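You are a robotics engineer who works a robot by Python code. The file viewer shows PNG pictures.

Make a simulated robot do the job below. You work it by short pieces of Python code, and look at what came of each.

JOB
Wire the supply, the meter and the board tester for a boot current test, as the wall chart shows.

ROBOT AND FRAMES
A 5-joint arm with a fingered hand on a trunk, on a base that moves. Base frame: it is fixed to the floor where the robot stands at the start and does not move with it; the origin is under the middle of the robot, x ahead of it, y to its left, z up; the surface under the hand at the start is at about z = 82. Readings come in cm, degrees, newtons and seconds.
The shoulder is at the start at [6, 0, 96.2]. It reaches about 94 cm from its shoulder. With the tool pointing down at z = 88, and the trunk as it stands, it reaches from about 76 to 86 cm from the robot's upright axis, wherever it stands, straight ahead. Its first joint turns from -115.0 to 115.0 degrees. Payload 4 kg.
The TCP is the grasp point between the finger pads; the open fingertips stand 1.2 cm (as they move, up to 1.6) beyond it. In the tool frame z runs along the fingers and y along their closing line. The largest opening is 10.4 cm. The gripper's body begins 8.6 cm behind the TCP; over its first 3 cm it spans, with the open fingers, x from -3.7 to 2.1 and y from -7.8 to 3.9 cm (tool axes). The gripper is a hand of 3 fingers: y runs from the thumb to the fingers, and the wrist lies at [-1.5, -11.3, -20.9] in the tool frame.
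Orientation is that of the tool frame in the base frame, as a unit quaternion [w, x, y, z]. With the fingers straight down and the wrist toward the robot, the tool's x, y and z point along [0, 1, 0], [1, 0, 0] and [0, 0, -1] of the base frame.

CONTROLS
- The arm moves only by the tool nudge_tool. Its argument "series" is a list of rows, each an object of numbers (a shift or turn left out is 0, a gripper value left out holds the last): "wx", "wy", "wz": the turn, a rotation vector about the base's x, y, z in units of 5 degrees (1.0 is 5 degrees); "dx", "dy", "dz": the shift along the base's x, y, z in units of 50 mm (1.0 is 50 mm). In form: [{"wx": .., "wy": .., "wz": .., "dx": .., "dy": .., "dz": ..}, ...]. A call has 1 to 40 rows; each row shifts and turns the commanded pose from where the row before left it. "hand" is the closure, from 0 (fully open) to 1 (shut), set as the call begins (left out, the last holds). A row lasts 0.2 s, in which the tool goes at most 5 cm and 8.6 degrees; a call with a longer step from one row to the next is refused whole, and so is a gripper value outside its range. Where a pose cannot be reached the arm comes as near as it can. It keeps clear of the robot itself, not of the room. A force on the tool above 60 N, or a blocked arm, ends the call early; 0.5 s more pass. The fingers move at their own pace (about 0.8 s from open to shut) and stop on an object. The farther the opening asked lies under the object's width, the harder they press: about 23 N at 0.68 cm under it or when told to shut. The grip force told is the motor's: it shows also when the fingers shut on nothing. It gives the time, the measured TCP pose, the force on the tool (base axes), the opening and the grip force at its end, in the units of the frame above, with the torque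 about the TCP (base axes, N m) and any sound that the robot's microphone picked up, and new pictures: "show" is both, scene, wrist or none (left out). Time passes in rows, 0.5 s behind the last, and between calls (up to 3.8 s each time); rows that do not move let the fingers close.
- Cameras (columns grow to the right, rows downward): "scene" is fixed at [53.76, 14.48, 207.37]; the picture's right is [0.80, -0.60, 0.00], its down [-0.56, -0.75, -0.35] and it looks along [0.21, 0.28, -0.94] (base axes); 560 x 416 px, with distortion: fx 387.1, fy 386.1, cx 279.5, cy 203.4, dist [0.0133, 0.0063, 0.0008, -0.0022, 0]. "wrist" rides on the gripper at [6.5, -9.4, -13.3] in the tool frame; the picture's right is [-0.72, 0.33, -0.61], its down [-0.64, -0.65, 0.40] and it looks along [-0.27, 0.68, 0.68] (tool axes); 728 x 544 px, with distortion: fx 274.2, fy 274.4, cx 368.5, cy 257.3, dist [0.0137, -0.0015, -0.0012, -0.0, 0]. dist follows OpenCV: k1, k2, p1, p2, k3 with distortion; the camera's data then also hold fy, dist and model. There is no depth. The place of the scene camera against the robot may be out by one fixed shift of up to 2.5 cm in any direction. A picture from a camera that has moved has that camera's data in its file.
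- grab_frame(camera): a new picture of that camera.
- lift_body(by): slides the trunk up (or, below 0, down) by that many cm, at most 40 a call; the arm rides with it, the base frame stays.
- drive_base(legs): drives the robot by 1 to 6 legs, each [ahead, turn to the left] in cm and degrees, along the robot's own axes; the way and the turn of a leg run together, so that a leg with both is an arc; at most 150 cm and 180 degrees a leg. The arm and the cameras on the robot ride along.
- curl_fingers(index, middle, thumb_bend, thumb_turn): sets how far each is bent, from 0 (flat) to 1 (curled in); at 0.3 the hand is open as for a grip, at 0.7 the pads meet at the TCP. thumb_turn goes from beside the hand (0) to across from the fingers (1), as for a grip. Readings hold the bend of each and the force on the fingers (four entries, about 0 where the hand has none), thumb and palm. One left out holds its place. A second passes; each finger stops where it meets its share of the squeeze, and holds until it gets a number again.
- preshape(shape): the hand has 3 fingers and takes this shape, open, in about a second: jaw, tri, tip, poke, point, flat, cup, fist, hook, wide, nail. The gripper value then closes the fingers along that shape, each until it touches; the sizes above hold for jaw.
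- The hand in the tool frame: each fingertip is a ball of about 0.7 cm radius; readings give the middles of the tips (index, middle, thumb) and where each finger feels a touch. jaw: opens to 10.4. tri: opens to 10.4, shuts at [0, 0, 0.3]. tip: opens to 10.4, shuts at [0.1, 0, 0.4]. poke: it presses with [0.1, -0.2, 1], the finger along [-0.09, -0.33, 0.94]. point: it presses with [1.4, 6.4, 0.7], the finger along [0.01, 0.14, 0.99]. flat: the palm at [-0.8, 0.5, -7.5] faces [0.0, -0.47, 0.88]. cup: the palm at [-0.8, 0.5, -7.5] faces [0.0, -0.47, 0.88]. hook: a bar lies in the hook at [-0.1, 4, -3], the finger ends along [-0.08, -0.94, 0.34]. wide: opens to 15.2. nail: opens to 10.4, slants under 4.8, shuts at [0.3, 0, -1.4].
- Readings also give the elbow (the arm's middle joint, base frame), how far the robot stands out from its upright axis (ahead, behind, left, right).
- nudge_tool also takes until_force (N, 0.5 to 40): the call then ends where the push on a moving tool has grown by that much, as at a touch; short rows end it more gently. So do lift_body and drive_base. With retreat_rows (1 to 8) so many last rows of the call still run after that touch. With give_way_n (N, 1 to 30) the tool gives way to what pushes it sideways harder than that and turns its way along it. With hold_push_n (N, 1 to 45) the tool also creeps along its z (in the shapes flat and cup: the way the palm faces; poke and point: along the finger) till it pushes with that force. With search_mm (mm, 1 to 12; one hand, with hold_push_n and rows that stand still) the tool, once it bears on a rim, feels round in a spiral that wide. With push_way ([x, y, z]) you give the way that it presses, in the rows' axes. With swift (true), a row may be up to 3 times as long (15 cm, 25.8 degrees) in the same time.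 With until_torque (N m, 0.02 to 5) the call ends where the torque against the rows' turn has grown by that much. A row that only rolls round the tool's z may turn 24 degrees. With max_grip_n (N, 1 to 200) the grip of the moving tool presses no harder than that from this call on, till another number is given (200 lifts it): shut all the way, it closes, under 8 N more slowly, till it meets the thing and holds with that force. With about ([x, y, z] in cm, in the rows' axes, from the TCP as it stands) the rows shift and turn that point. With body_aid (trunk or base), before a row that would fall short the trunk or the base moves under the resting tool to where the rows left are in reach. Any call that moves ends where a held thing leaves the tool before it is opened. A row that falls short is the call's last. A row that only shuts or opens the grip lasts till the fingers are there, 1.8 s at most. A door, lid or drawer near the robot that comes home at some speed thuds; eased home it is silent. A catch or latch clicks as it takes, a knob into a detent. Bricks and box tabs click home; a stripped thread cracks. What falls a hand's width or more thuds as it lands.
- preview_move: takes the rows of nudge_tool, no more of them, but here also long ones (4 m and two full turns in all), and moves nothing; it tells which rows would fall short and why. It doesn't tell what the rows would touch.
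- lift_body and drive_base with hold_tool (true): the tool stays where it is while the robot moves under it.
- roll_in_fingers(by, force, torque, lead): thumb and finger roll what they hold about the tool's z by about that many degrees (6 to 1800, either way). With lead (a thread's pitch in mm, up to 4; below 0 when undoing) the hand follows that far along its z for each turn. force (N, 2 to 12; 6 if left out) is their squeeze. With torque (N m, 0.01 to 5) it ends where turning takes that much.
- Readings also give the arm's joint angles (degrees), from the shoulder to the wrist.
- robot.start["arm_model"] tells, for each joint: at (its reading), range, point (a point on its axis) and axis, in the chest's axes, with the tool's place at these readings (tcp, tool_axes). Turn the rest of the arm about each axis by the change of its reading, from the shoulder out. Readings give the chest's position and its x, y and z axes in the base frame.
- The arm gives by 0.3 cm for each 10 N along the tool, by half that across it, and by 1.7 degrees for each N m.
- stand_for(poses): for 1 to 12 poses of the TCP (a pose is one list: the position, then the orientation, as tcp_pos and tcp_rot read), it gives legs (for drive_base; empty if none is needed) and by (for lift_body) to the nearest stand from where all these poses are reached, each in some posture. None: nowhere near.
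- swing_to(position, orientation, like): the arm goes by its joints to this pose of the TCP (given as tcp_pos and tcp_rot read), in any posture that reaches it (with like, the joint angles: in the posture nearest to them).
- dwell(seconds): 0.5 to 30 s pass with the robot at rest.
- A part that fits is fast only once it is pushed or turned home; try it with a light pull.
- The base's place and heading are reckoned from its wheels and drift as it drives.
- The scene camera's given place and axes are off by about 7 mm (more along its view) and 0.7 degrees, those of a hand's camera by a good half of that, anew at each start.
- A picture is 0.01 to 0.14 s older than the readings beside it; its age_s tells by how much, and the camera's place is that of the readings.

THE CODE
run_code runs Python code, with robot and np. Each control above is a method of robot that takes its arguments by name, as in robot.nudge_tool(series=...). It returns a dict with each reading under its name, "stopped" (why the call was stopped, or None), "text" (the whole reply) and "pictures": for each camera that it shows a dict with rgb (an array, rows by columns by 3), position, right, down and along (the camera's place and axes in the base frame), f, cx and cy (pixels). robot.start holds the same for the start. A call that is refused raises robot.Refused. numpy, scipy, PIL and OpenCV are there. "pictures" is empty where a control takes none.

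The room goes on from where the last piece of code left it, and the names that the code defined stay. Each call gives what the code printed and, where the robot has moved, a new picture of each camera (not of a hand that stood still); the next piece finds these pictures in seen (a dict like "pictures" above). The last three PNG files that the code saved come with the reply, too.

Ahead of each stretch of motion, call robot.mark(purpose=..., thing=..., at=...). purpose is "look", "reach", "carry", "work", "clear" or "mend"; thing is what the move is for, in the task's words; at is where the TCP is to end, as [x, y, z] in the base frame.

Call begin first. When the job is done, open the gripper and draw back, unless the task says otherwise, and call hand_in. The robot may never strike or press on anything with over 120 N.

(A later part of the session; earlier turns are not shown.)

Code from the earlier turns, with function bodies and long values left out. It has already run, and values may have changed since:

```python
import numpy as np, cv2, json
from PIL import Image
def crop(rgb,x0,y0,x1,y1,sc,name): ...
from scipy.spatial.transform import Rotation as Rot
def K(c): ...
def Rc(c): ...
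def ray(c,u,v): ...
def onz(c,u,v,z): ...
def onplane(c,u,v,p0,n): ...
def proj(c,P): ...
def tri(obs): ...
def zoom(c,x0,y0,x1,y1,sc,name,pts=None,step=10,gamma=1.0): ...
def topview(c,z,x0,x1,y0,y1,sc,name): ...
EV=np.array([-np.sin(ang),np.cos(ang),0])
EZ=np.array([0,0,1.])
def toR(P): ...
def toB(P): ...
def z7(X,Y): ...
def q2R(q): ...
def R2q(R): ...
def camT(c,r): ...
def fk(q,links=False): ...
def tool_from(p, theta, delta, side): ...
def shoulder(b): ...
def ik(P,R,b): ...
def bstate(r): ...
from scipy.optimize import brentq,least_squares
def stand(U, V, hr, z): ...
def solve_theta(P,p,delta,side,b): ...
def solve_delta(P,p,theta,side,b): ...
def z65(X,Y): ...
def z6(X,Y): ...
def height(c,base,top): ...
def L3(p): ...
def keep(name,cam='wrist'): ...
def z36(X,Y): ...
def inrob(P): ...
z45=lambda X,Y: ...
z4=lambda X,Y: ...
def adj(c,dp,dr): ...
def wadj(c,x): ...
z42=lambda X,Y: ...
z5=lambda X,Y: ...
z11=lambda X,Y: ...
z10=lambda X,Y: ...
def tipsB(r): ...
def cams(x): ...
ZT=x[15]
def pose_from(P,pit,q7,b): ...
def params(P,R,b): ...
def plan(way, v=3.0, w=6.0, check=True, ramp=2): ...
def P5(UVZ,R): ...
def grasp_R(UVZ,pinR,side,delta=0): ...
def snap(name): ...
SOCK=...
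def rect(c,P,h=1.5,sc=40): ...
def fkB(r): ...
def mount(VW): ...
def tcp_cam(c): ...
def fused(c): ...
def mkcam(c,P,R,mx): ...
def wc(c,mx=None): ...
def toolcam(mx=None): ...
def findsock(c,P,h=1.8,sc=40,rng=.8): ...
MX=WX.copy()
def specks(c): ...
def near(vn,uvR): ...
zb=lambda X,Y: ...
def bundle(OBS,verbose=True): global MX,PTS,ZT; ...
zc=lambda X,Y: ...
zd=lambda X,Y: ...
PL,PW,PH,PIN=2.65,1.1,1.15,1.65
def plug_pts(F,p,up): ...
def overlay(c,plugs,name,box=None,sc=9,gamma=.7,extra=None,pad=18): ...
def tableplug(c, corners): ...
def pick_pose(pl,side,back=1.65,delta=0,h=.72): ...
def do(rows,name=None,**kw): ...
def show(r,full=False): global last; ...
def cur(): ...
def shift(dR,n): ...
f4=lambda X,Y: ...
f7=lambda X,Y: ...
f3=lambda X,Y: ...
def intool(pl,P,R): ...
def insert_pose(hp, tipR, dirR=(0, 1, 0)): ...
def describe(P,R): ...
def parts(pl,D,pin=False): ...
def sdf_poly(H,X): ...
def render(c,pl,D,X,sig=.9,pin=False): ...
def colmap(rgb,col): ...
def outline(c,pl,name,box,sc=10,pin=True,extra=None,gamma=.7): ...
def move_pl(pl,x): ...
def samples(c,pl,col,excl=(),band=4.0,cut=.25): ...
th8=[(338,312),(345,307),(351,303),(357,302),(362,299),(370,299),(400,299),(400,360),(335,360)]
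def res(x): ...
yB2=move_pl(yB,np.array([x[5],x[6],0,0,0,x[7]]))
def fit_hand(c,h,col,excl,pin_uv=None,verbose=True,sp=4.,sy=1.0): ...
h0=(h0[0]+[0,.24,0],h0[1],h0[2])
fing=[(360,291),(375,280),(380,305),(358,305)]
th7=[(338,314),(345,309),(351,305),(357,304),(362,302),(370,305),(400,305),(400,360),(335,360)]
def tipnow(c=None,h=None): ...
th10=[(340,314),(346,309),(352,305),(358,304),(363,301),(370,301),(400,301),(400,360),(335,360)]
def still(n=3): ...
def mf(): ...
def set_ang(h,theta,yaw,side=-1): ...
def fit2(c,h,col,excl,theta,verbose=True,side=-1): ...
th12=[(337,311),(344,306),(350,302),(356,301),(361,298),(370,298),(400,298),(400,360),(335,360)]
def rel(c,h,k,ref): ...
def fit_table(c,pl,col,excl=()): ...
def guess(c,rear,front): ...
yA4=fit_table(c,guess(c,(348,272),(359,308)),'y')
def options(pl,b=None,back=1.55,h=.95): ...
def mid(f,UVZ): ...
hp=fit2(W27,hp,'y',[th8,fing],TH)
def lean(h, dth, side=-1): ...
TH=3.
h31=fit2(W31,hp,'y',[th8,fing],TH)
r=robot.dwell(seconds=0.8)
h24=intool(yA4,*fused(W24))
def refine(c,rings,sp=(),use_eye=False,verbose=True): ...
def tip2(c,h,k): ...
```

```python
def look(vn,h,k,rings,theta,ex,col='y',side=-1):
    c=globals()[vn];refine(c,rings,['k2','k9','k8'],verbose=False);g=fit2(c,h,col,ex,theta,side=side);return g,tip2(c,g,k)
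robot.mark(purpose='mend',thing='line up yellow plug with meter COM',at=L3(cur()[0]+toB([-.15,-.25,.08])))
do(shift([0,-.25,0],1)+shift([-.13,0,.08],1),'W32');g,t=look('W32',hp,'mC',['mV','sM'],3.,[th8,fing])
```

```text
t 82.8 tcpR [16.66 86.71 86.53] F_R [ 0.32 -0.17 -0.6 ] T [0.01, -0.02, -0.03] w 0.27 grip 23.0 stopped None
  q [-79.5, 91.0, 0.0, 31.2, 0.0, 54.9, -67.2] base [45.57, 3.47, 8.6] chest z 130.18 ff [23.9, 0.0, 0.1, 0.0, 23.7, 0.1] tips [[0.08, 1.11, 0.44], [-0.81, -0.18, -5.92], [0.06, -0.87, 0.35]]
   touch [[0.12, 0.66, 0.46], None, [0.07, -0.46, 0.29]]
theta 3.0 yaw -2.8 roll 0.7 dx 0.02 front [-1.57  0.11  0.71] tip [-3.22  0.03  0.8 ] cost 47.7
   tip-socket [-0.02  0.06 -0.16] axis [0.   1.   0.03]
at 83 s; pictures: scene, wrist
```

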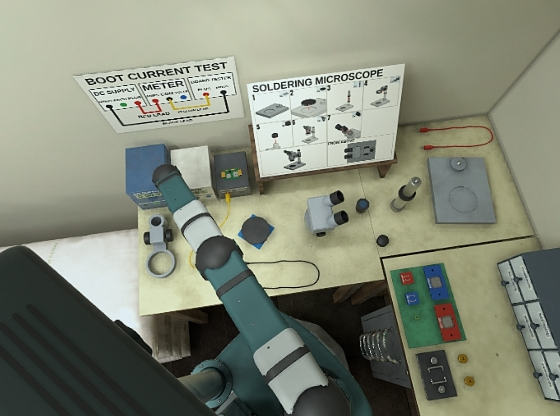

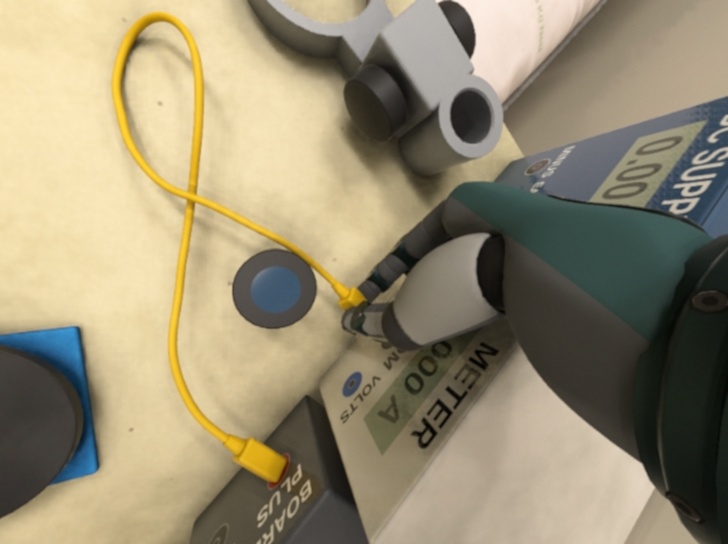

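```python
robot.mark(purpose='work',thing='push yellow plug into meter COM',at=L3(cur()[0]+toB([-.08,1.7,0])))
do(shift([-.05,0,.04],1)+shift([0,.6,0],10),'W33',until_force=2.5);g,t=look('W33',hp,'mC',['mV','sM'],3.,[th8,fing])
```

```text
t 84.5 tcpR [16.56 86.98 86.54] F_R [ 0.68 -1.45 -1.5 ] T [0.02, 0.01, -0.01] w 0.27 grip 23.0 stopped stopped in row 5: the force on the tool changed by as much as was asked; the commanded pose now lies on the row's line, as far along as the tool got
  q [-79.5, 91.2, 0.0, 30.7, 0.0, 55.2, -67.3] base [45.56, 3.47, 8.6] chest z 130.18 ff [23.9, 0.1, 0.0, 0.0, 23.9, 0.0] tips [[0.08, 1.11, 0.44], [-0.81, -0.18, -5.92], [-0.03, -0.96, 0.32]]
   touch [[0.16, 0.72, 0.3], None, [-0.02, -0.5, 0.23]]
   stopped in row 5 the force on the tool changed by as much as was asked; the commanded pose now lies on the row's line, as far along as the tool got
theta 3.0 yaw -4.0 roll 1.1 dx 0.11 front [-1.54  0.03  0.68] tip [-3.18 -0.08  0.76] cost 49.9
   tip-socket [ 0.06  0.08 -0.01] axis [0.02 1.   0.04]
at 85 s; pictures: scene, wrist
```

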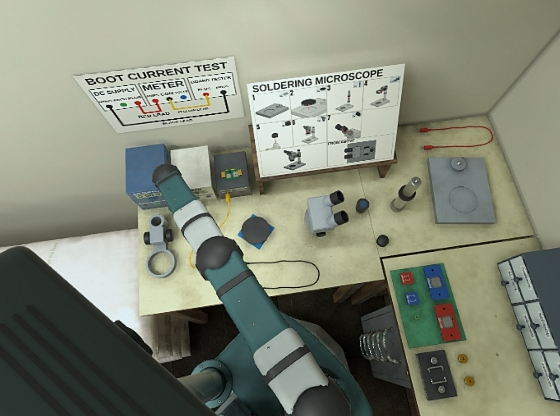

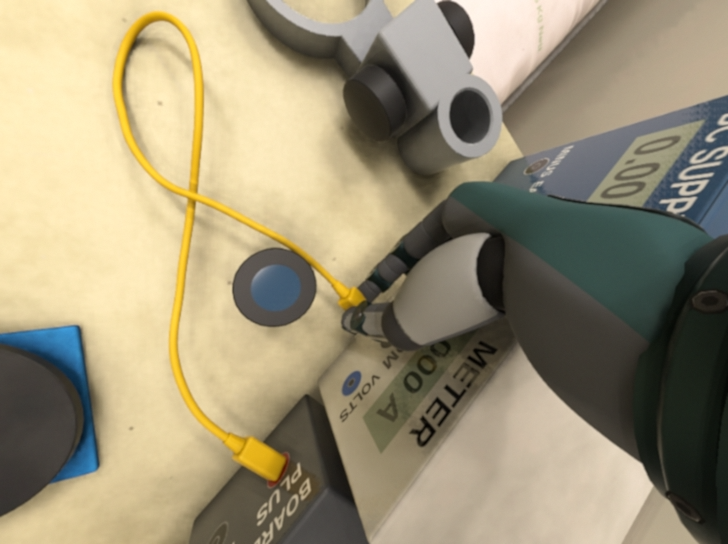

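```python
do(shift([-.2,0,-.02],5)+still(3),'W34',hold_push_n=2.5,push_way=L3(EV*10));print('meanF',mf() if 'mean force' in last else None);g,t=look('W34',hp,'mC',['mV','sM'],3.,[th8,fing])
```

```text
t 86.3 tcpR [16.39 86.97 86.53] F_R [ 0.24 -2.94  0.6 ] T [-0.04, 0.0, -0.01] w 0.27 grip 23.5 stopped None
  q [-79.7, 92.0, 0.0, 28.9, 0.0, 56.3, -67.1] base [45.57, 3.47, 8.6] chest z 130.18 ff [24.1, 0.1, 0.0, 0.0, 23.8, 0.0] tips [[0.08, 1.11, 0.44], [-0.81, -0.18, -5.92], [-0.03, -0.96, 0.32]]
   mean force [-0.88, -2.29, -0.09]
   touch [[0.11, 0.68, 0.4], None, [0.11, -0.53, 0.22]]
meanF [ 0.33 -2.43 -0.09]
theta 3.0 yaw -5.4 roll 1.5 dx 0.11 front [-1.53 -0.    0.68] tip [-3.17 -0.16  0.76] cost 50.7
   tip-socket [-0.11  0.11  0.1 ] axis [0.04 1.   0.06]
at 86 s; pictures: scene, wrist
```

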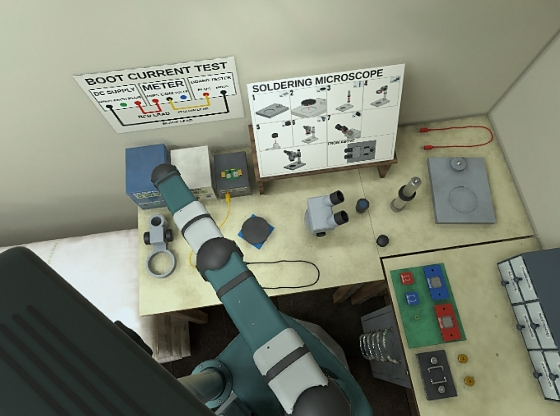

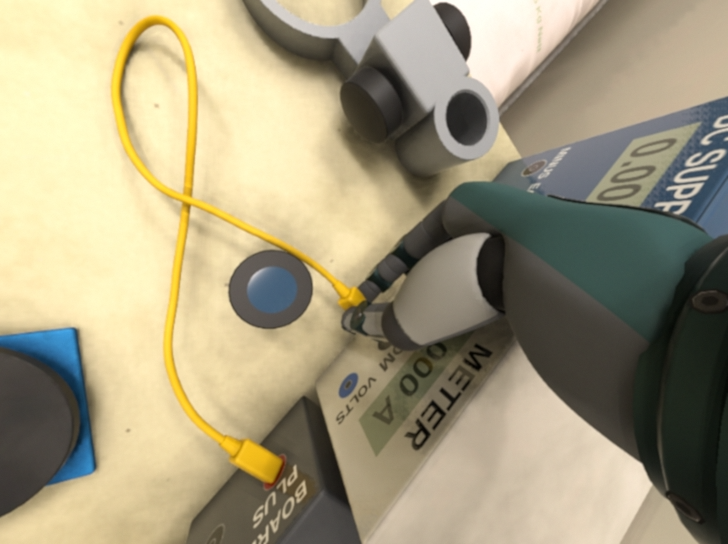

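```python
def gradim(c):
    g=np.asarray(c['rgb']).astype('float32').mean(2);return np.log(cv2.GaussianBlur(g,(0,0),.6)+8)
def edge_along(g,p,n,rng=5):
    t=np.arange(-rng,rng,.1);X=(p[0]+t*n[0]).astype('float32')[None];Y=(p[1]+t*n[1]).astype('float32')[None]
    v=cv2.remap(g,X,Y,cv2.INTER_CUBIC)[0];d=np.convolve(np.gradient(v),np.ones(9)/9,'same');d[:6]=d[-6:]=0
    i=d.argmax();w=np.clip(d-.6*d[i],0,None);w[np.abs(t-t[i])>1.5]=0;return (w*t).sum()/w.sum(),d[i]
def tips_img(c):
    g=np.exp(gradim(c));T=[]
    for a in np.radians([150,160,170,180,190,200]):
        n=np.array([np.cos(a),np.sin(a)]);p=np.array([355.,320.])+13*n;T.append(edge_along(g,p,n,4.5)[0])
    I=[edge_along(g,np.array(p),np.array([-.72,-.69]),4)[0] for p in[(361,284.5),(363,282.5),(365,280.5)]]
    return np.array(T),np.array(I)
for vn in['W8','W9','W10','W11','W12','W13','W14','W15','W16','W27','W28','W29','W30','W31','W32','W33','W34']:
    c=globals()[vn];T,I=tips_img(c);f=c['r']['fingertips'];g=fit2(c,hp,'y',[th12 if int(vn[1:])<20 else th8,fing],8.,verbose=False)
    print(vn,T,I,'read',f[0][0],f[2][0],'yaw@8 %.1f'%np.degrees(np.arcsin(g[1][1])))
```

```text
W8 [1.73 1.75 1.39 1.3  0.96 1.19] [0.53 0.62 0.6 ] read 0.13 0.1 yaw@8 -5.9
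W9 [1.71 1.87 1.48 1.42 0.99 1.2 ] [0.59 0.64 0.67] read 0.13 0.1 yaw@8 -5.9
W10 [ 0.39 -0.28 -0.66 -1.28 -1.52 -1.48] [0.67 0.74 0.72] read 0.13 -0.16 yaw@8 2.4
W11 [ 0.49 -0.24 -0.67 -1.23 -1.47 -1.41] [0.64 0.7  0.71] read 0.13 -0.16 yaw@8 1.4
W12 [2.25 3.   2.91 3.08 2.78 2.86] [0.57 0.66 0.63] read 0.13 0.19 yaw@8 -11.5
W13 [1.37 1.26 0.99 0.75 0.44 0.6 ] [0.68 0.75 0.8 ] read 0.16 0.11 yaw@8 -5.6
W14 [1.41 1.31 0.9  0.64 0.34 0.53] [0.63 0.7  0.74] read 0.16 0.11 yaw@8 -5.2
W15 [1.52 1.48 1.35 1.12 0.76 0.88] [0.64 0.71 0.7 ] read 0.1 0.11 yaw@8 -5.5
W16 [-3.73 -3.62  3.09  2.76  2.51  2.43] [0.64 0.67 0.74] read 0.1 0.14 yaw@8 -5.6
W27 [ 1.93  1.12  0.83  0.25 -0.03 -0.02] [0.74 0.72 0.53] read 0.08 0.04 yaw@8 3.9
W28 [1.77 1.08 0.79 0.39 0.12 0.19] [0.83 0.79 0.57] read 0.08 0.02 yaw@8 1.5
W29 [2.   1.36 1.23 0.7  0.42 0.56] [0.85 0.76 0.6 ] read 0.08 0.03 yaw@8 1.8
W30 [2.02 1.29 1.07 0.59 0.36 0.49] [0.84 0.8  0.59] read 0.08 0.03 yaw@8 1.0
W31 [2.42 3.06 2.9  3.11 2.77 2.94] [1.21 1.12 0.86] read 0.08 0.22 yaw@8 -0.8
W32 [2.17 1.6  1.49 1.18 0.84 0.9 ] [1.07 1.11 0.75] read 0.08 0.06 yaw@8 1.1
W33 [2.25 1.83 1.67 1.28 0.97 1.2 ] [1.08 1.1  0.75] read 0.08 -0.03 yaw@8 -0.1
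W34 [2.26 1.91 1.71 1.36 1.03 1.25] [1.14 1.07 0.73] read 0.08 -0.03 yaw@8 -1.3
at 86 s; pictures: none, as the robot has not moved
```

```python
robot.mark(purpose='mend',thing='line up yellow plug with meter COM',at=L3(cur()[0]+toB([0,0,-.22])))
do(shift([0,-.2,0],1)+shift([.04,0,-.22],2)+shift([0,.6,0],10),'W35',until_force=4);print(tips_img(W35));g,t=look('W35',hp,'mC',['mV','sM'],5.5,[th8,fing])
```

```text
t 88.9 tcpR [16.41 86.99 86.36] F_R [-0.97 -2.81  0.1 ] T [-0.06, 0.0, 0.01] w 0.27 grip 22.5 stopped stopped in row 10: the force on the tool changed by as much as was asked; the commanded pose now lies on the row's line, as far along as the tool got
  q [-79.6, 92.4, 0.0, 28.6, 0.0, 56.2, -67.2] base [45.57, 3.47, 8.6] chest z 130.18 ff [24.1, 0.0, 0.1, 0.1, 23.6, 0.1] tips [[0.08, 1.11, 0.44], [-0.81, -0.18, -5.92], [0.05, -0.93, 0.28]]
   touch [[0.03, 0.65, 0.48], None, [0.14, -0.46, 0.3]]
   stopped in row 10 the force on the tool changed by as much as was asked; the commanded pose now lies on the row's line, as far along as the tool got
(array([2.21, 1.88, 1.69, 1.32, 0.94, 1.28]), array([1.28, 1.25, 0.99]))
theta 5.5 yaw -2.9 roll 1.0 dx 0.03 front [-1.52  0.08  0.76] tip [-3.16 -0.01  0.92] cost 49.6
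   tip-socket [-0.08  0.1  -0.4 ] axis [ 0.03  1.   -0.  ]
at 89 s; pictures: scene, wrist
```

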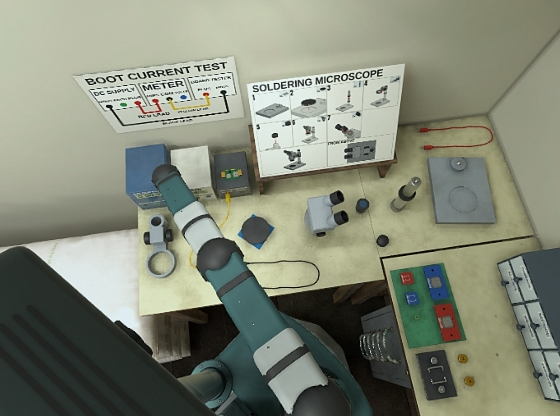

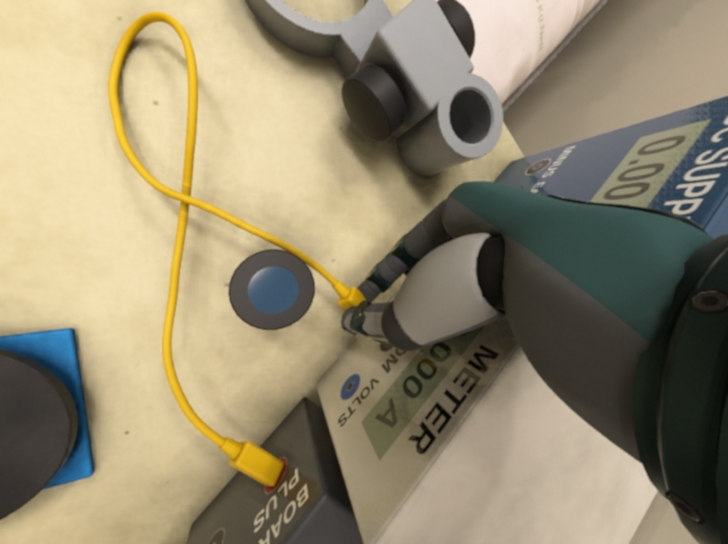

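```python
r=robot.dwell(seconds=0.8);show(r);print('meanF',mf(),'torque',toR(r['ft_torque']))
fr=[robot.grab_frame(camera='wrist')['pictures']['wrist']['rgb'].astype(float) for i in range(8)]
WA=dict(W35);WA['rgb']=np.mean(fr,0);zoom(WA,325,270,415,365,11,'a.png',gamma=.7)
```

```text
t 89.7 tcpR [16.41 87.   86.36] F_R [-0.52 -2.79 -0.1 ] T [-0.04, -0.02, -0.02] w 0.27 grip 22.8 stopped None
  q [-79.6, 92.4, 0.0, 28.6, 0.0, 56.2, -67.2] base [45.57, 3.47, 8.6] chest z 130.18 ff [24.0, 0.0, 0.1, 0.0, 23.6, 0.0] tips [[0.08, 1.11, 0.44], [-0.81, -0.18, -5.92], [0.05, -0.93, 0.28]]
   mean force [-1.28, -2.34, -0.37]
   touch [[0.03, 0.69, 0.43], None, [0.09, -0.54, 0.36]]
meanF [ 0.   -2.67 -0.37] torque [-0.03 -0.04 -0.02]
a.png px = (X/11+324.5, Y/11+269.5)
at 90 s; pictures: scene, wrist, a.png
```

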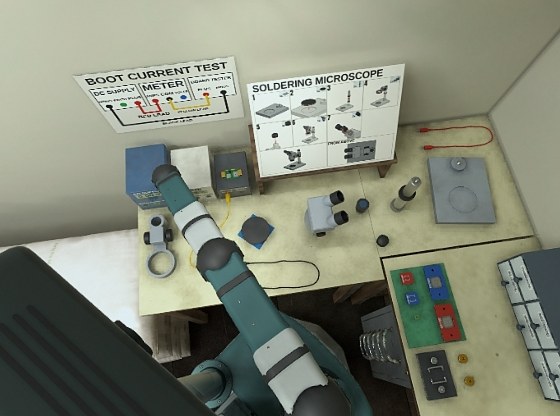

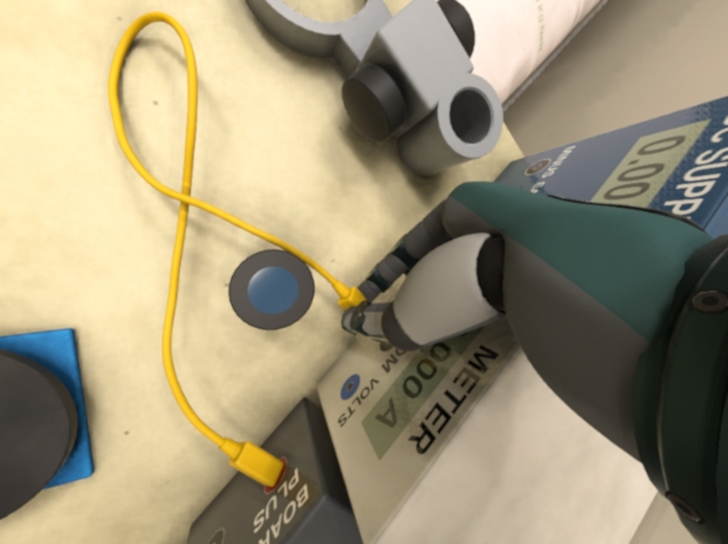

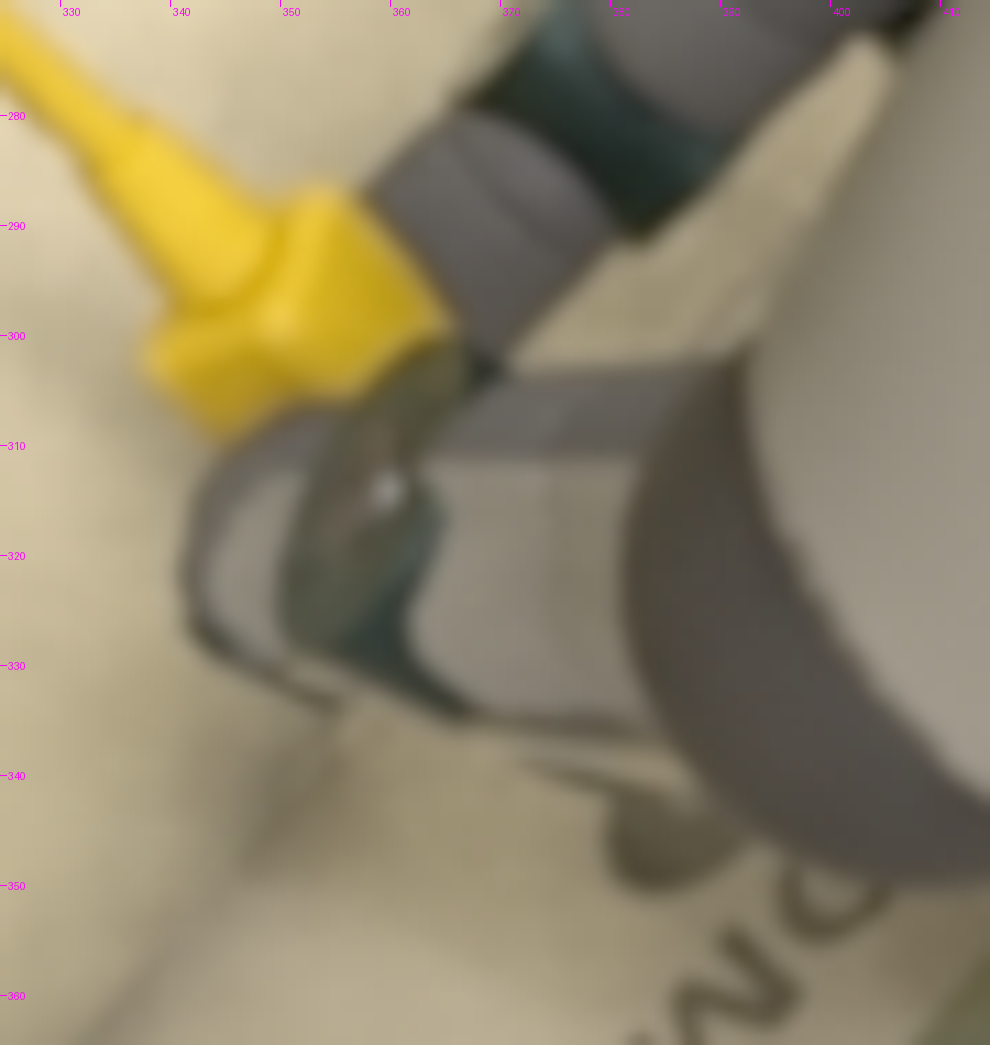

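```python
robot.mark(purpose='mend',thing='line up yellow plug with meter COM',at=L3(cur()[0]+toB([0,0,.55])))
do(shift([0,-.25,0],1)+shift([0,0,.55],2)+shift([0,.7,0],10),'W36',until_force=4);print(tips_img(W36));g,t=look('W36',hp,'mC',['mV','sM'],5.5,[th8,fing])
```

```text
t 92.4 tcpR [16.25 87.34 86.83] F_R [ 0.21 -2.05  0.3 ] T [0.0, 0.0, -0.04] w 0.25 grip 23.2 stopped None
  q [-79.4, 93.0, 0.0, 26.5, 0.0, 57.7, -67.3] base [45.56, 3.47, 8.6] chest z 130.18 ff [22.6, 0.1, 0.1, 0.0, 23.3, 0.0] tips [[0.11, 1.02, 0.45], [-0.81, -0.18, -5.92], [0.04, -0.97, 0.32]]
   touch [[0.08, 0.69, 0.42], None, [0.07, -0.53, 0.38]]
(array([2.81, 2.39, 2.31, 1.83, 1.63, 1.62]), array([1.02, 0.99, 0.75]))
theta 5.5 yaw -1.8 roll 0.6 dx 0.07 front [-1.48  0.04  0.69] tip [-3.12 -0.01  0.85] cost 43.8
   tip-socket [-0.08  0.46  0.22] axis [ 0.01  1.   -0.01]
at 92 s; pictures: scene, wrist
```

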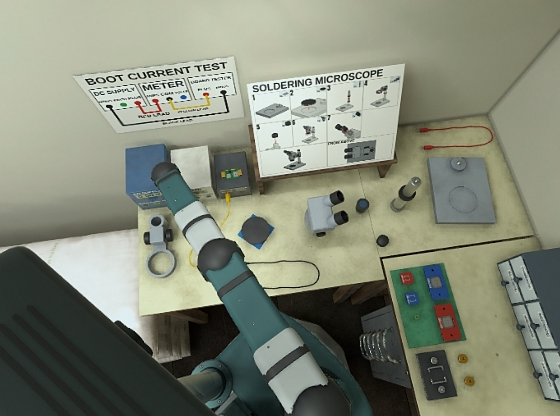

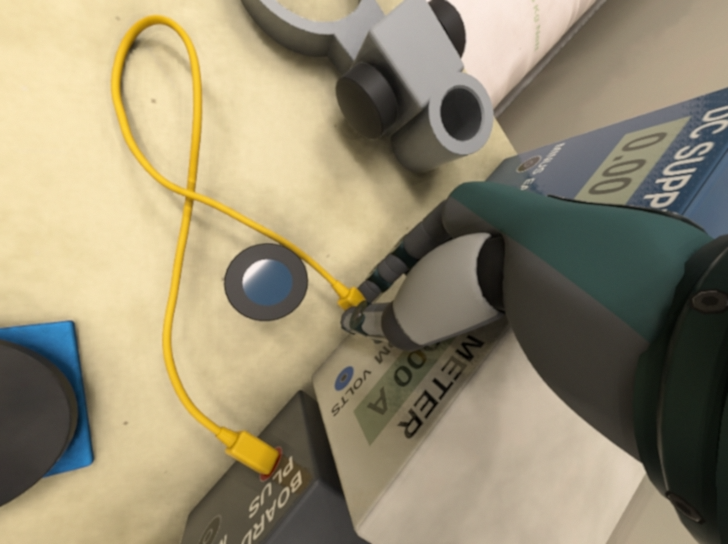

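```python
def pivot_to(theta,side,dR,yaw=-1.,A=np.array([.08,.05,.5])):
    P0,R0_,b=cur();C=toR(P0+R0_@A)+dR;t,a=np.radians(theta),np.radians(yaw)
    p=np.array([side*np.cos(t)*np.cos(a),np.sin(a),np.sin(t)*np.cos(a)])
    return insert_pose((A-PIN*p,p,None),C)
Pi,Ri=pivot_to(14.5,-1,[0,.3,-.1]);describe(Pi,Ri)
robot.mark(purpose='work',thing='push yellow plug into meter COM',at=L3(Pi+EV*.9))
do(plan([params(Pi,Ri,cur()[2])],v=.3,w=3,ramp=1)+still(2),'W37');print(mf());g,t=look('W37',hp,'mC',['mV','sM'],14,[th12,fing])
```

```text
tcp [16.32 87.48 86.74] y dip 32.5 q [-79.39  80.85   0.    52.44   0.    34.47 -72.43] D 65.6 cam [ 18.53  78.17 101.4 ]
rows 5 qmin [-79.39  80.84   0.    31.39   0.    34.44 -72.44  65.56] qmax [-79.3   90.57   0.    52.46   0.    54.07 -67.93  68.83]
t 93.9 tcpR [16.53 87.62 86.82] F_R [ 0.93 -3.37 -0.6 ] T [-0.04, 0.0, -0.04] w 0.28 grip 23.1 stopped None
  q [-79.5, 80.6, 0.0, 53.0, 0.0, 33.9, -72.2] base [45.57, 3.47, 8.6] chest z 130.18 ff [22.6, 0.0, 0.1, 0.0, 22.7, 0.1] tips [[0.11, 1.02, 0.45], [-0.81, -0.18, -5.92], [0.04, -0.97, 0.32]]
   mean force [-1.23, -2.24, -0.63]
   touch [[0.1, 0.77, 0.47], None, [0.11, -0.51, 0.42]]
[-0.   -2.56 -0.63]
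theta 14 yaw -1.2 roll 1.9 dx 0.07 front [-1.41  0.07  0.92] tip [-3.01  0.03  1.32] cost 30.0
   tip-socket [-0.07  0.73  0.13] axis [0.   1.   0.01]
at 94 s; pictures: scene, wrist
```

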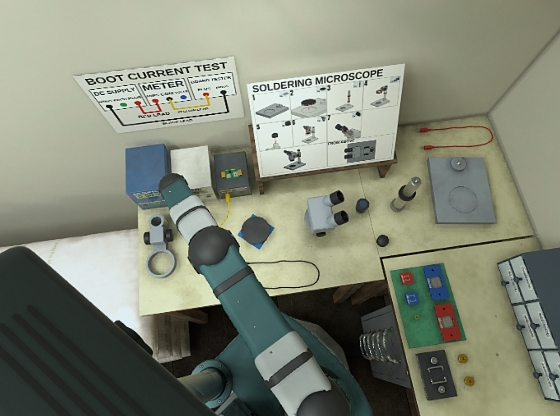

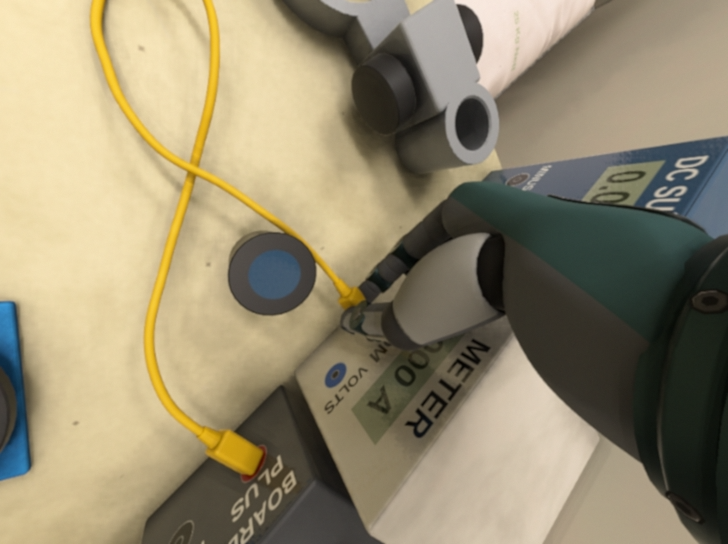

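```python
do(shift([0,1.6,-.06],13),'W38',until_force=12);g,t=look('W38',g,'mC',['mV','sM'],14,[th12,fing])
```

```text
t 97.3 tcpR [16.51 88.37 86.68] F_R [-0.21 -7.53  1.  ] T [-0.04, 0.02, -0.03] w 0.24 grip 23.0 stopped stopped in row 13: the force on the tool changed by as much as was asked; the commanded pose now lies on the row's line, as far along as the tool got
  q [-79.1, 83.2, 0.0, 47.4, 0.0, 37.5, -72.5] base [45.57, 3.47, 8.6] chest z 130.19 ff [23.3, 0.1, 0.0, 0.0, 24.0, 0.0] tips [[0.11, 1.02, 0.45], [-0.81, -0.18, -5.92], [0.04, -0.97, 0.32]]
   touch [[0.12, 0.69, 0.4], None, [0.14, -0.56, 0.37]]
   heard snap
   stopped in row 13 the force on the tool changed by as much as was asked; the commanded pose now lies on the row's line, as far along as the tool got
theta 14 yaw -0.2 roll -0.6 dx 0.07 front [-1.32  0.08  0.93] tip [-2.92  0.08  1.33] cost 32.5
   tip-socket [-0.07  1.62  0.02] axis [-0.01  1.   -0.01]
at 97 s; pictures: scene, wrist
```

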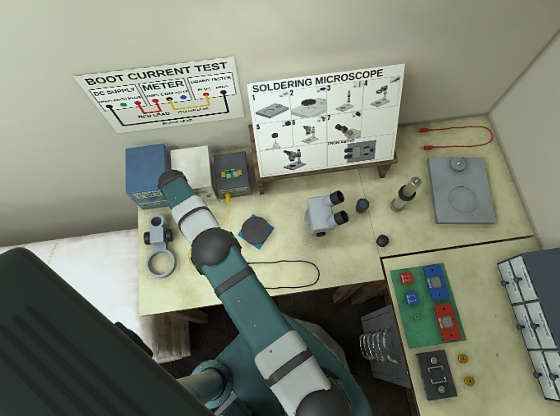

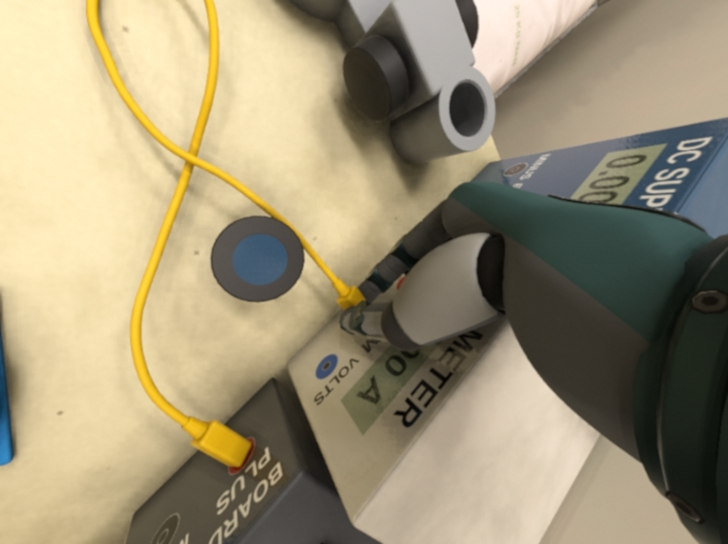

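```python
do(shift([0,-.42,0],3)+still(2),until_force=11);print('meanF',mf() if 'mean force' in last else None)
a_,b_=toB([27.65,66.55,ZT+.585]),toB([30.3,66.33,ZT+.585]);p=(a_-b_)/np.linalg.norm(a_-b_);kA=(a_,p,EZ)
TIPC=np.array([.08,0,.3])
PA,RA,th=pick_pose(kA,1,back=1.5,h=.85);print(toR(PA),th);options(kA)
P0,R0_,b=cur();p0=params(P0,R0_,b)
w1=p0.copy();w1[:3]+=-2.2*R0_[:,2]+toB([0,-.3,0]);e=params(PA+toB([0.5,-.5,4.5]),RA,b)
w2=p0.copy();w2[:3]=toB([16.5,84.5,93.5]);w3=.4*p0+.6*e;w3[:3]=toB([23.5,73,93.5])
rows=plan([w1,w2,w3,e],v=3,w=7);print(robot.preview_move(series=rows)['text'])
robot.mark(purpose='clear',thing='yellow plug in meter COM',at=L3(w2[:3]))
do(still(2)+rows[:6],'W39',hand=0.72)
robot.mark(purpose='reach',thing='black lead, first plug',at=L3(e[:3]))
do(plan([w3,e],v=3,w=7),'W40')
outline(wc(W40),kA,'a.png',[270,270,370,370],sc=10)
Image.fromarray(W39['rgb']).save('b.png')
```

```text
t 98.4 tcpR [16.46 88.3  86.93] F_R [ 2.93 -0.56 -3.  ] T [0.01, -0.02, -0.07] w 0.26 grip 23.1 stopped None
  q [-79.2, 82.0, 0.0, 49.9, 0.0, 35.5, -72.3] base [45.57, 3.47, 8.6] chest z 130.13 ff [22.2, 0.0, 0.1, 0.0, 23.0, 0.0] tips [[0.11, 1.02, 0.45], [-0.81, -0.18, -5.92], [0.02, -0.99, 0.34]]
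   mean force [2.29, -1.37, -1.82]
   touch [[0.16, 0.64, 0.41], None, [0.09, -0.57, 0.43]]
meanF [ 2.67 -0.1  -1.82]
[29.31 66.41 83.1 ] 16.332869887487746
  side 1 theta 16.5 [-68.55  70.83   0.   124.68   0.   -55.51  26.14] D 38.9 wrist [ 35.61  54.5  102.58]
  side -1 theta -25.2 [ -77.39   84.32    0.     64.85    0.     74.54 -142.02] D 62.6 wrist [ 19.9   78.59 101.23]
rows 22 qmin [-80.63  49.2    0.    51.58   0.   -54.07 -72.34  35.19] qmax [-67.97  80.53   0.   131.79   0.    35.27  25.39  65.74]
every row is in reach
fingertips at the last pose, as now bent (base frame): [[58.1, 44.5, 87.3], [59.6, 42.0, 93.1], [57.1, 42.7, 87.3]]
t 101.3 tcpR [18.57 80.45 93.55] F_R [-0.51  0.52  0.1 ] T [0.02, -0.01, 0.0] w 3.02 grip 0.0 stopped None
  q [-80.4, 59.4, 0.0, 86.4, 0.0, 18.4, -61.6] base [45.57, 3.47, 8.6] chest z 130.13 ff [0.0, 0.0, 0.1, 0.1, 0.0, 0.0] tips [[-0.07, 2.2, 0.4], [-0.95, -0.28, -4.74], [-0.03, -2.21, 0.36]]
rows 17 qmin [-80.1   49.29   0.    87.49   0.   -53.97 -59.67  35.24] qmax [-67.91  62.32   0.   131.7    0.    17.28  25.39  55.31]
t 105.1 tcpR [29.9  66.01 87.52] F_R [0.45 1.05 0.1 ] T [-0.04, 0.0, 0.03] w 3.02 grip 0.1 stopped None
  q [-67.9, 62.7, 0.0, 131.5, 0.0, -54.3, 25.3] base [45.57, 3.47, 8.6] chest z 130.14 ff [0.0, 0.1, 0.0, 0.1, 0.0, 0.0] tips [[-0.07, 2.2, 0.4], [-0.95, -0.28, -4.74], [-0.03, -2.21, 0.36]]
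a.png px = (X/10+269.5, Y/10+269.5)
at 105 s; pictures: scene, wrist, a.png, b.png
```

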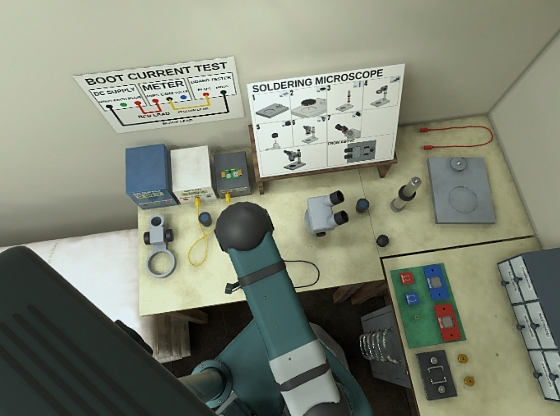

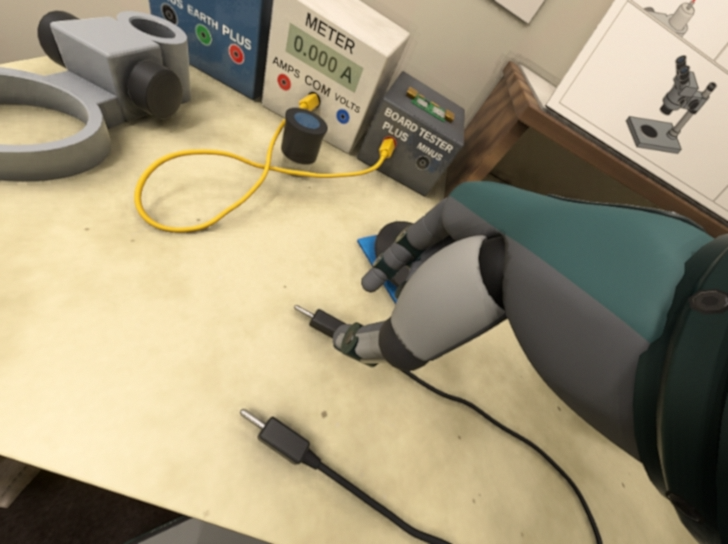

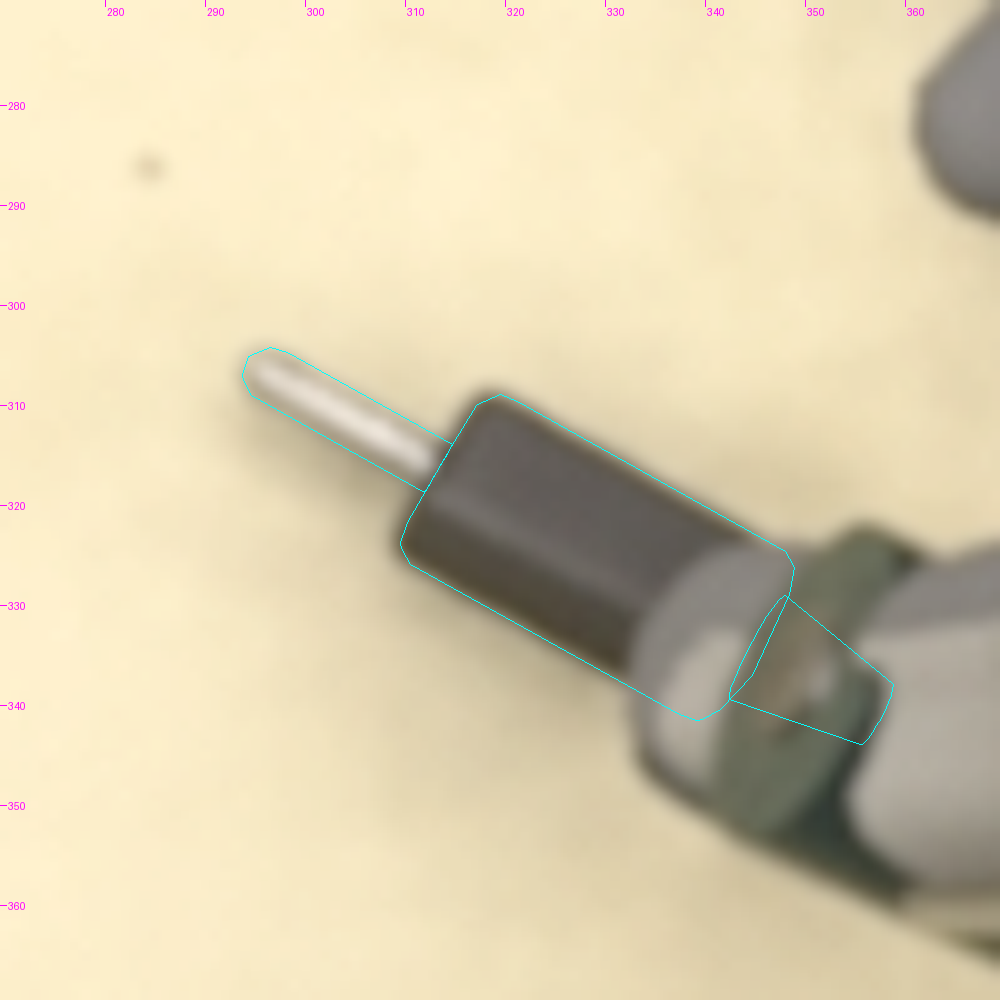

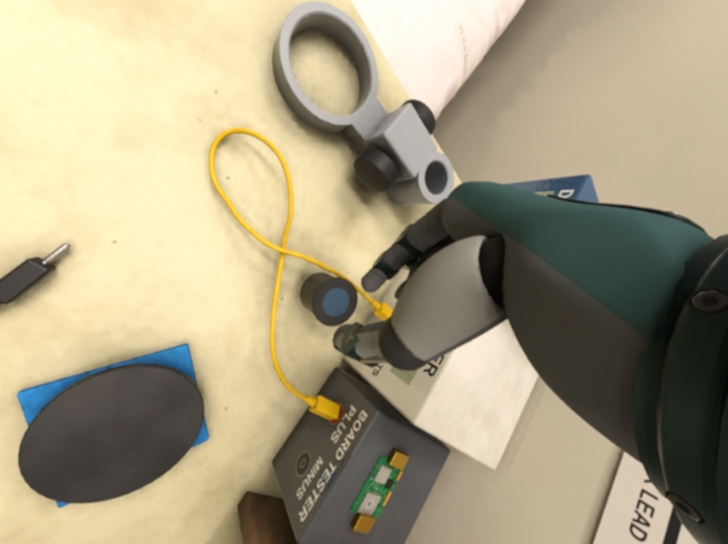

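```python
def grab(pl,side,name,back=1.5,hand=0.72,pre=True):
    P,R,th=pick_pose(pl,side,back=back,h=.85);print('grip at',toR(P),'theta %.1f'%th)
    if pre: do(plan([params(P+[0,0,.7],R,cur()[2])],v=1.5,w=6),hand=hand)
    d=toR(P-cur()[0])
    do(shift([d[0],d[1],-.1],1)+shift([0,0,d[2]-.15],5),name+'a',until_force=2)
    print('in tool',intool(pl,*fused(globals()[name+'a'])))
def shut(name):
    do(shift([0,0,-.06],1)+still(7),name,hand=1.0,max_grip_n=200);print('meanF',mf(),[toR(t) for t in tipsB(last)])
robot.mark(purpose='reach',thing='black lead, first plug',at=L3(PA))
grab(kA,1,'W41')
outline(wc(W41a),kA,'a.png',[300,260,400,360],sc=10,extra=proj(toolcam(),last['fingertips']))
```

```text
grip at [29.31 66.41 83.1 ] theta 16.3
rows 5 qmin [-68.38  63.35   0.   125.88   0.   -55.06  25.3   35.63] qmax [-67.85  69.24   0.   130.96   0.   -54.36  25.9   38.25]
t 106.5 tcpR [29.43 66.48 83.92] F_R [-0.63  0.11 -0.4 ] T [-0.05, 0.0, -0.02] w 3.02 grip 0.1 stopped None
  q [-68.4, 69.3, 0.0, 126.1, 0.0, -55.5, 26.0] base [45.57, 3.47, 8.6] chest z 130.13 ff [0.0, 0.0, 0.0, 0.1, 0.0, 0.1] tips [[-0.07, 2.2, 0.4], [-0.95, -0.28, -4.74], [-0.03, -2.21, 0.36]]
t 108.1 tcpR [29.06 66.51 83.28] F_R [-0.55  0.38  0.3 ] T [0.02, 0.05, -0.02] w 3.05 grip 0.0 stopped stopped in row 6: the force on the tool changed by as much as was asked; the commanded pose now lies on the row's line, as far along as the tool got
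  q [-68.6, 70.4, 0.0, 125.0, 0.0, -55.4, 26.1] base [45.57, 3.47, 8.6] chest z 130.13 ff [0.0, 0.1, 0.1, 0.1, 0.4, 0.0] tips [[-0.07, 2.2, 0.4], [-0.95, -0.28, -4.74], [-0.03, -2.21, 0.36]]
   touch [None, None, [-0.69, -2.38, 1.1]]
   stopped in row 6 the force on the tool changed by as much as was asked; the commanded pose now lies on the row's line, as far along as the tool got
in tool (array([ 1.3 , -0.11,  1.14]), array([ 0.96, -0.  ,  0.28]), array([ 0.28,  0.  , -0.96]))
a.png px = (X/10+299.5, Y/10+259.5)
at 108 s; pictures: scene, wrist, a.png
```

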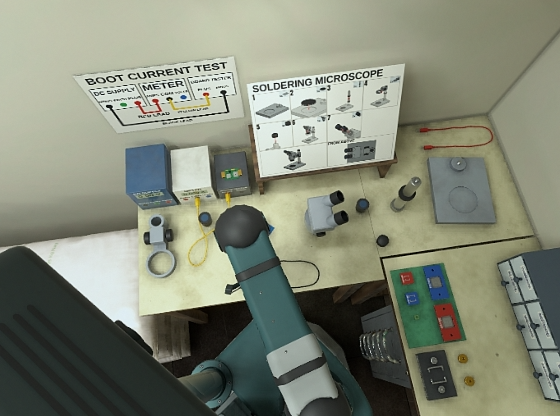

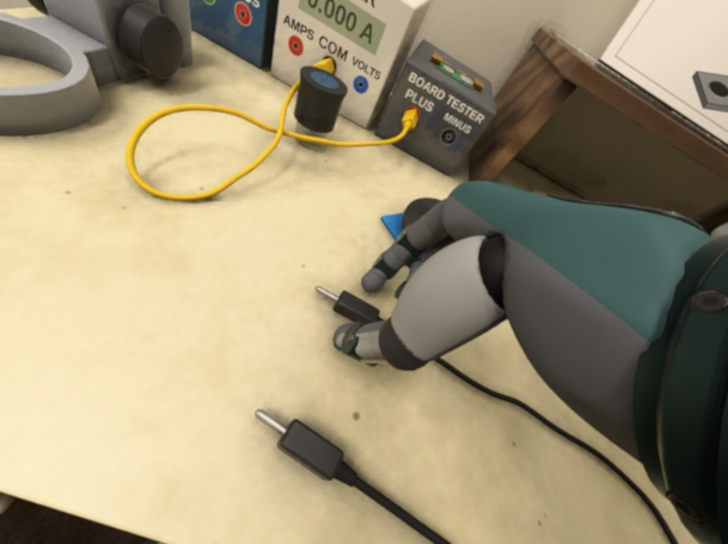

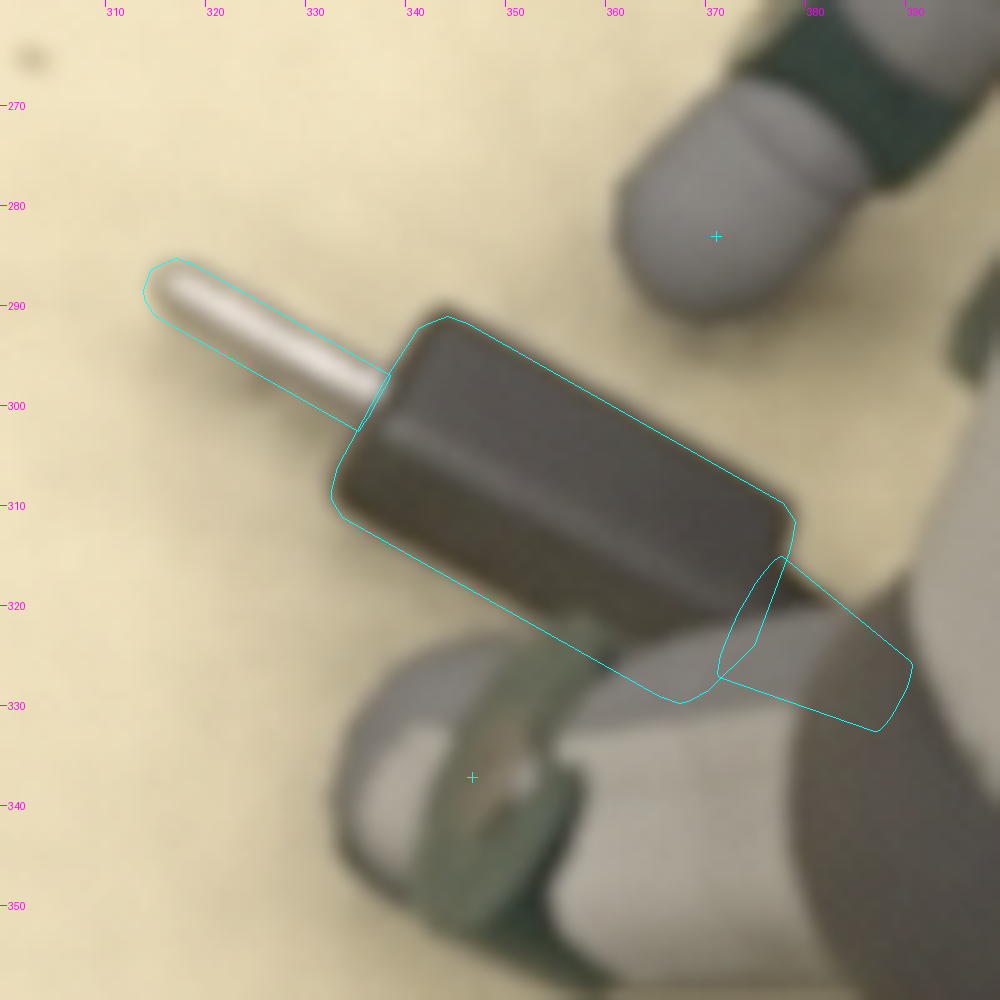

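```python
do(still(1)+shift([0,0,-.14],2)+still(6),'W42',hand=1.0,max_grip_n=200);print('meanF',mf(),[toR(t) for t in tipsB(last)])
hk=intool(kA,*fused(W42));print(hk,tips_img(W42))
outline(wc(W42),kA,'a.png',[300,260,400,360],sc=10,extra=proj(toolcam(),last['fingertips']))
```

```text
t 111.1 tcpR [29.18 66.49 83.15] F_R [-0.07 -0.49  1.  ] T [-0.02, -0.02, -0.01] w 0.85 grip 10.8 stopped None
  q [-68.6, 70.6, 0.0, 124.8, 0.0, -55.4, 26.1] base [45.57, 3.47, 8.6] chest z 130.14 ff [10.5, 0.0, 0.0, 0.0, 10.0, 0.0] tips [[0.08, 0.95, 0.46], [-0.94, -0.18, -5.88], [0.07, -1.14, 0.22]]
   mean force [0.36, -0.2, 1.14]
   touch [[0.17, 0.56, 0.46], None, [0.07, -0.71, 0.34]]
meanF [ 0.41 -0.    1.14] [array([29.06, 67.46, 82.73]), array([31.73, 66.09, 88.52]), array([28.96, 65.37, 82.96])]
(array([ 1.32, -0.07,  1.02]), array([ 0.96, -0.  ,  0.28]), array([ 0.28,  0.  , -0.96])) (array([-3.71,  3.7 ,  3.38,  2.8 ,  2.53,  2.67]), array([1.08, 0.97, 0.83]))
a.png px = (X/10+299.5, Y/10+259.5)
at 111 s; pictures: scene, wrist, a.png
```

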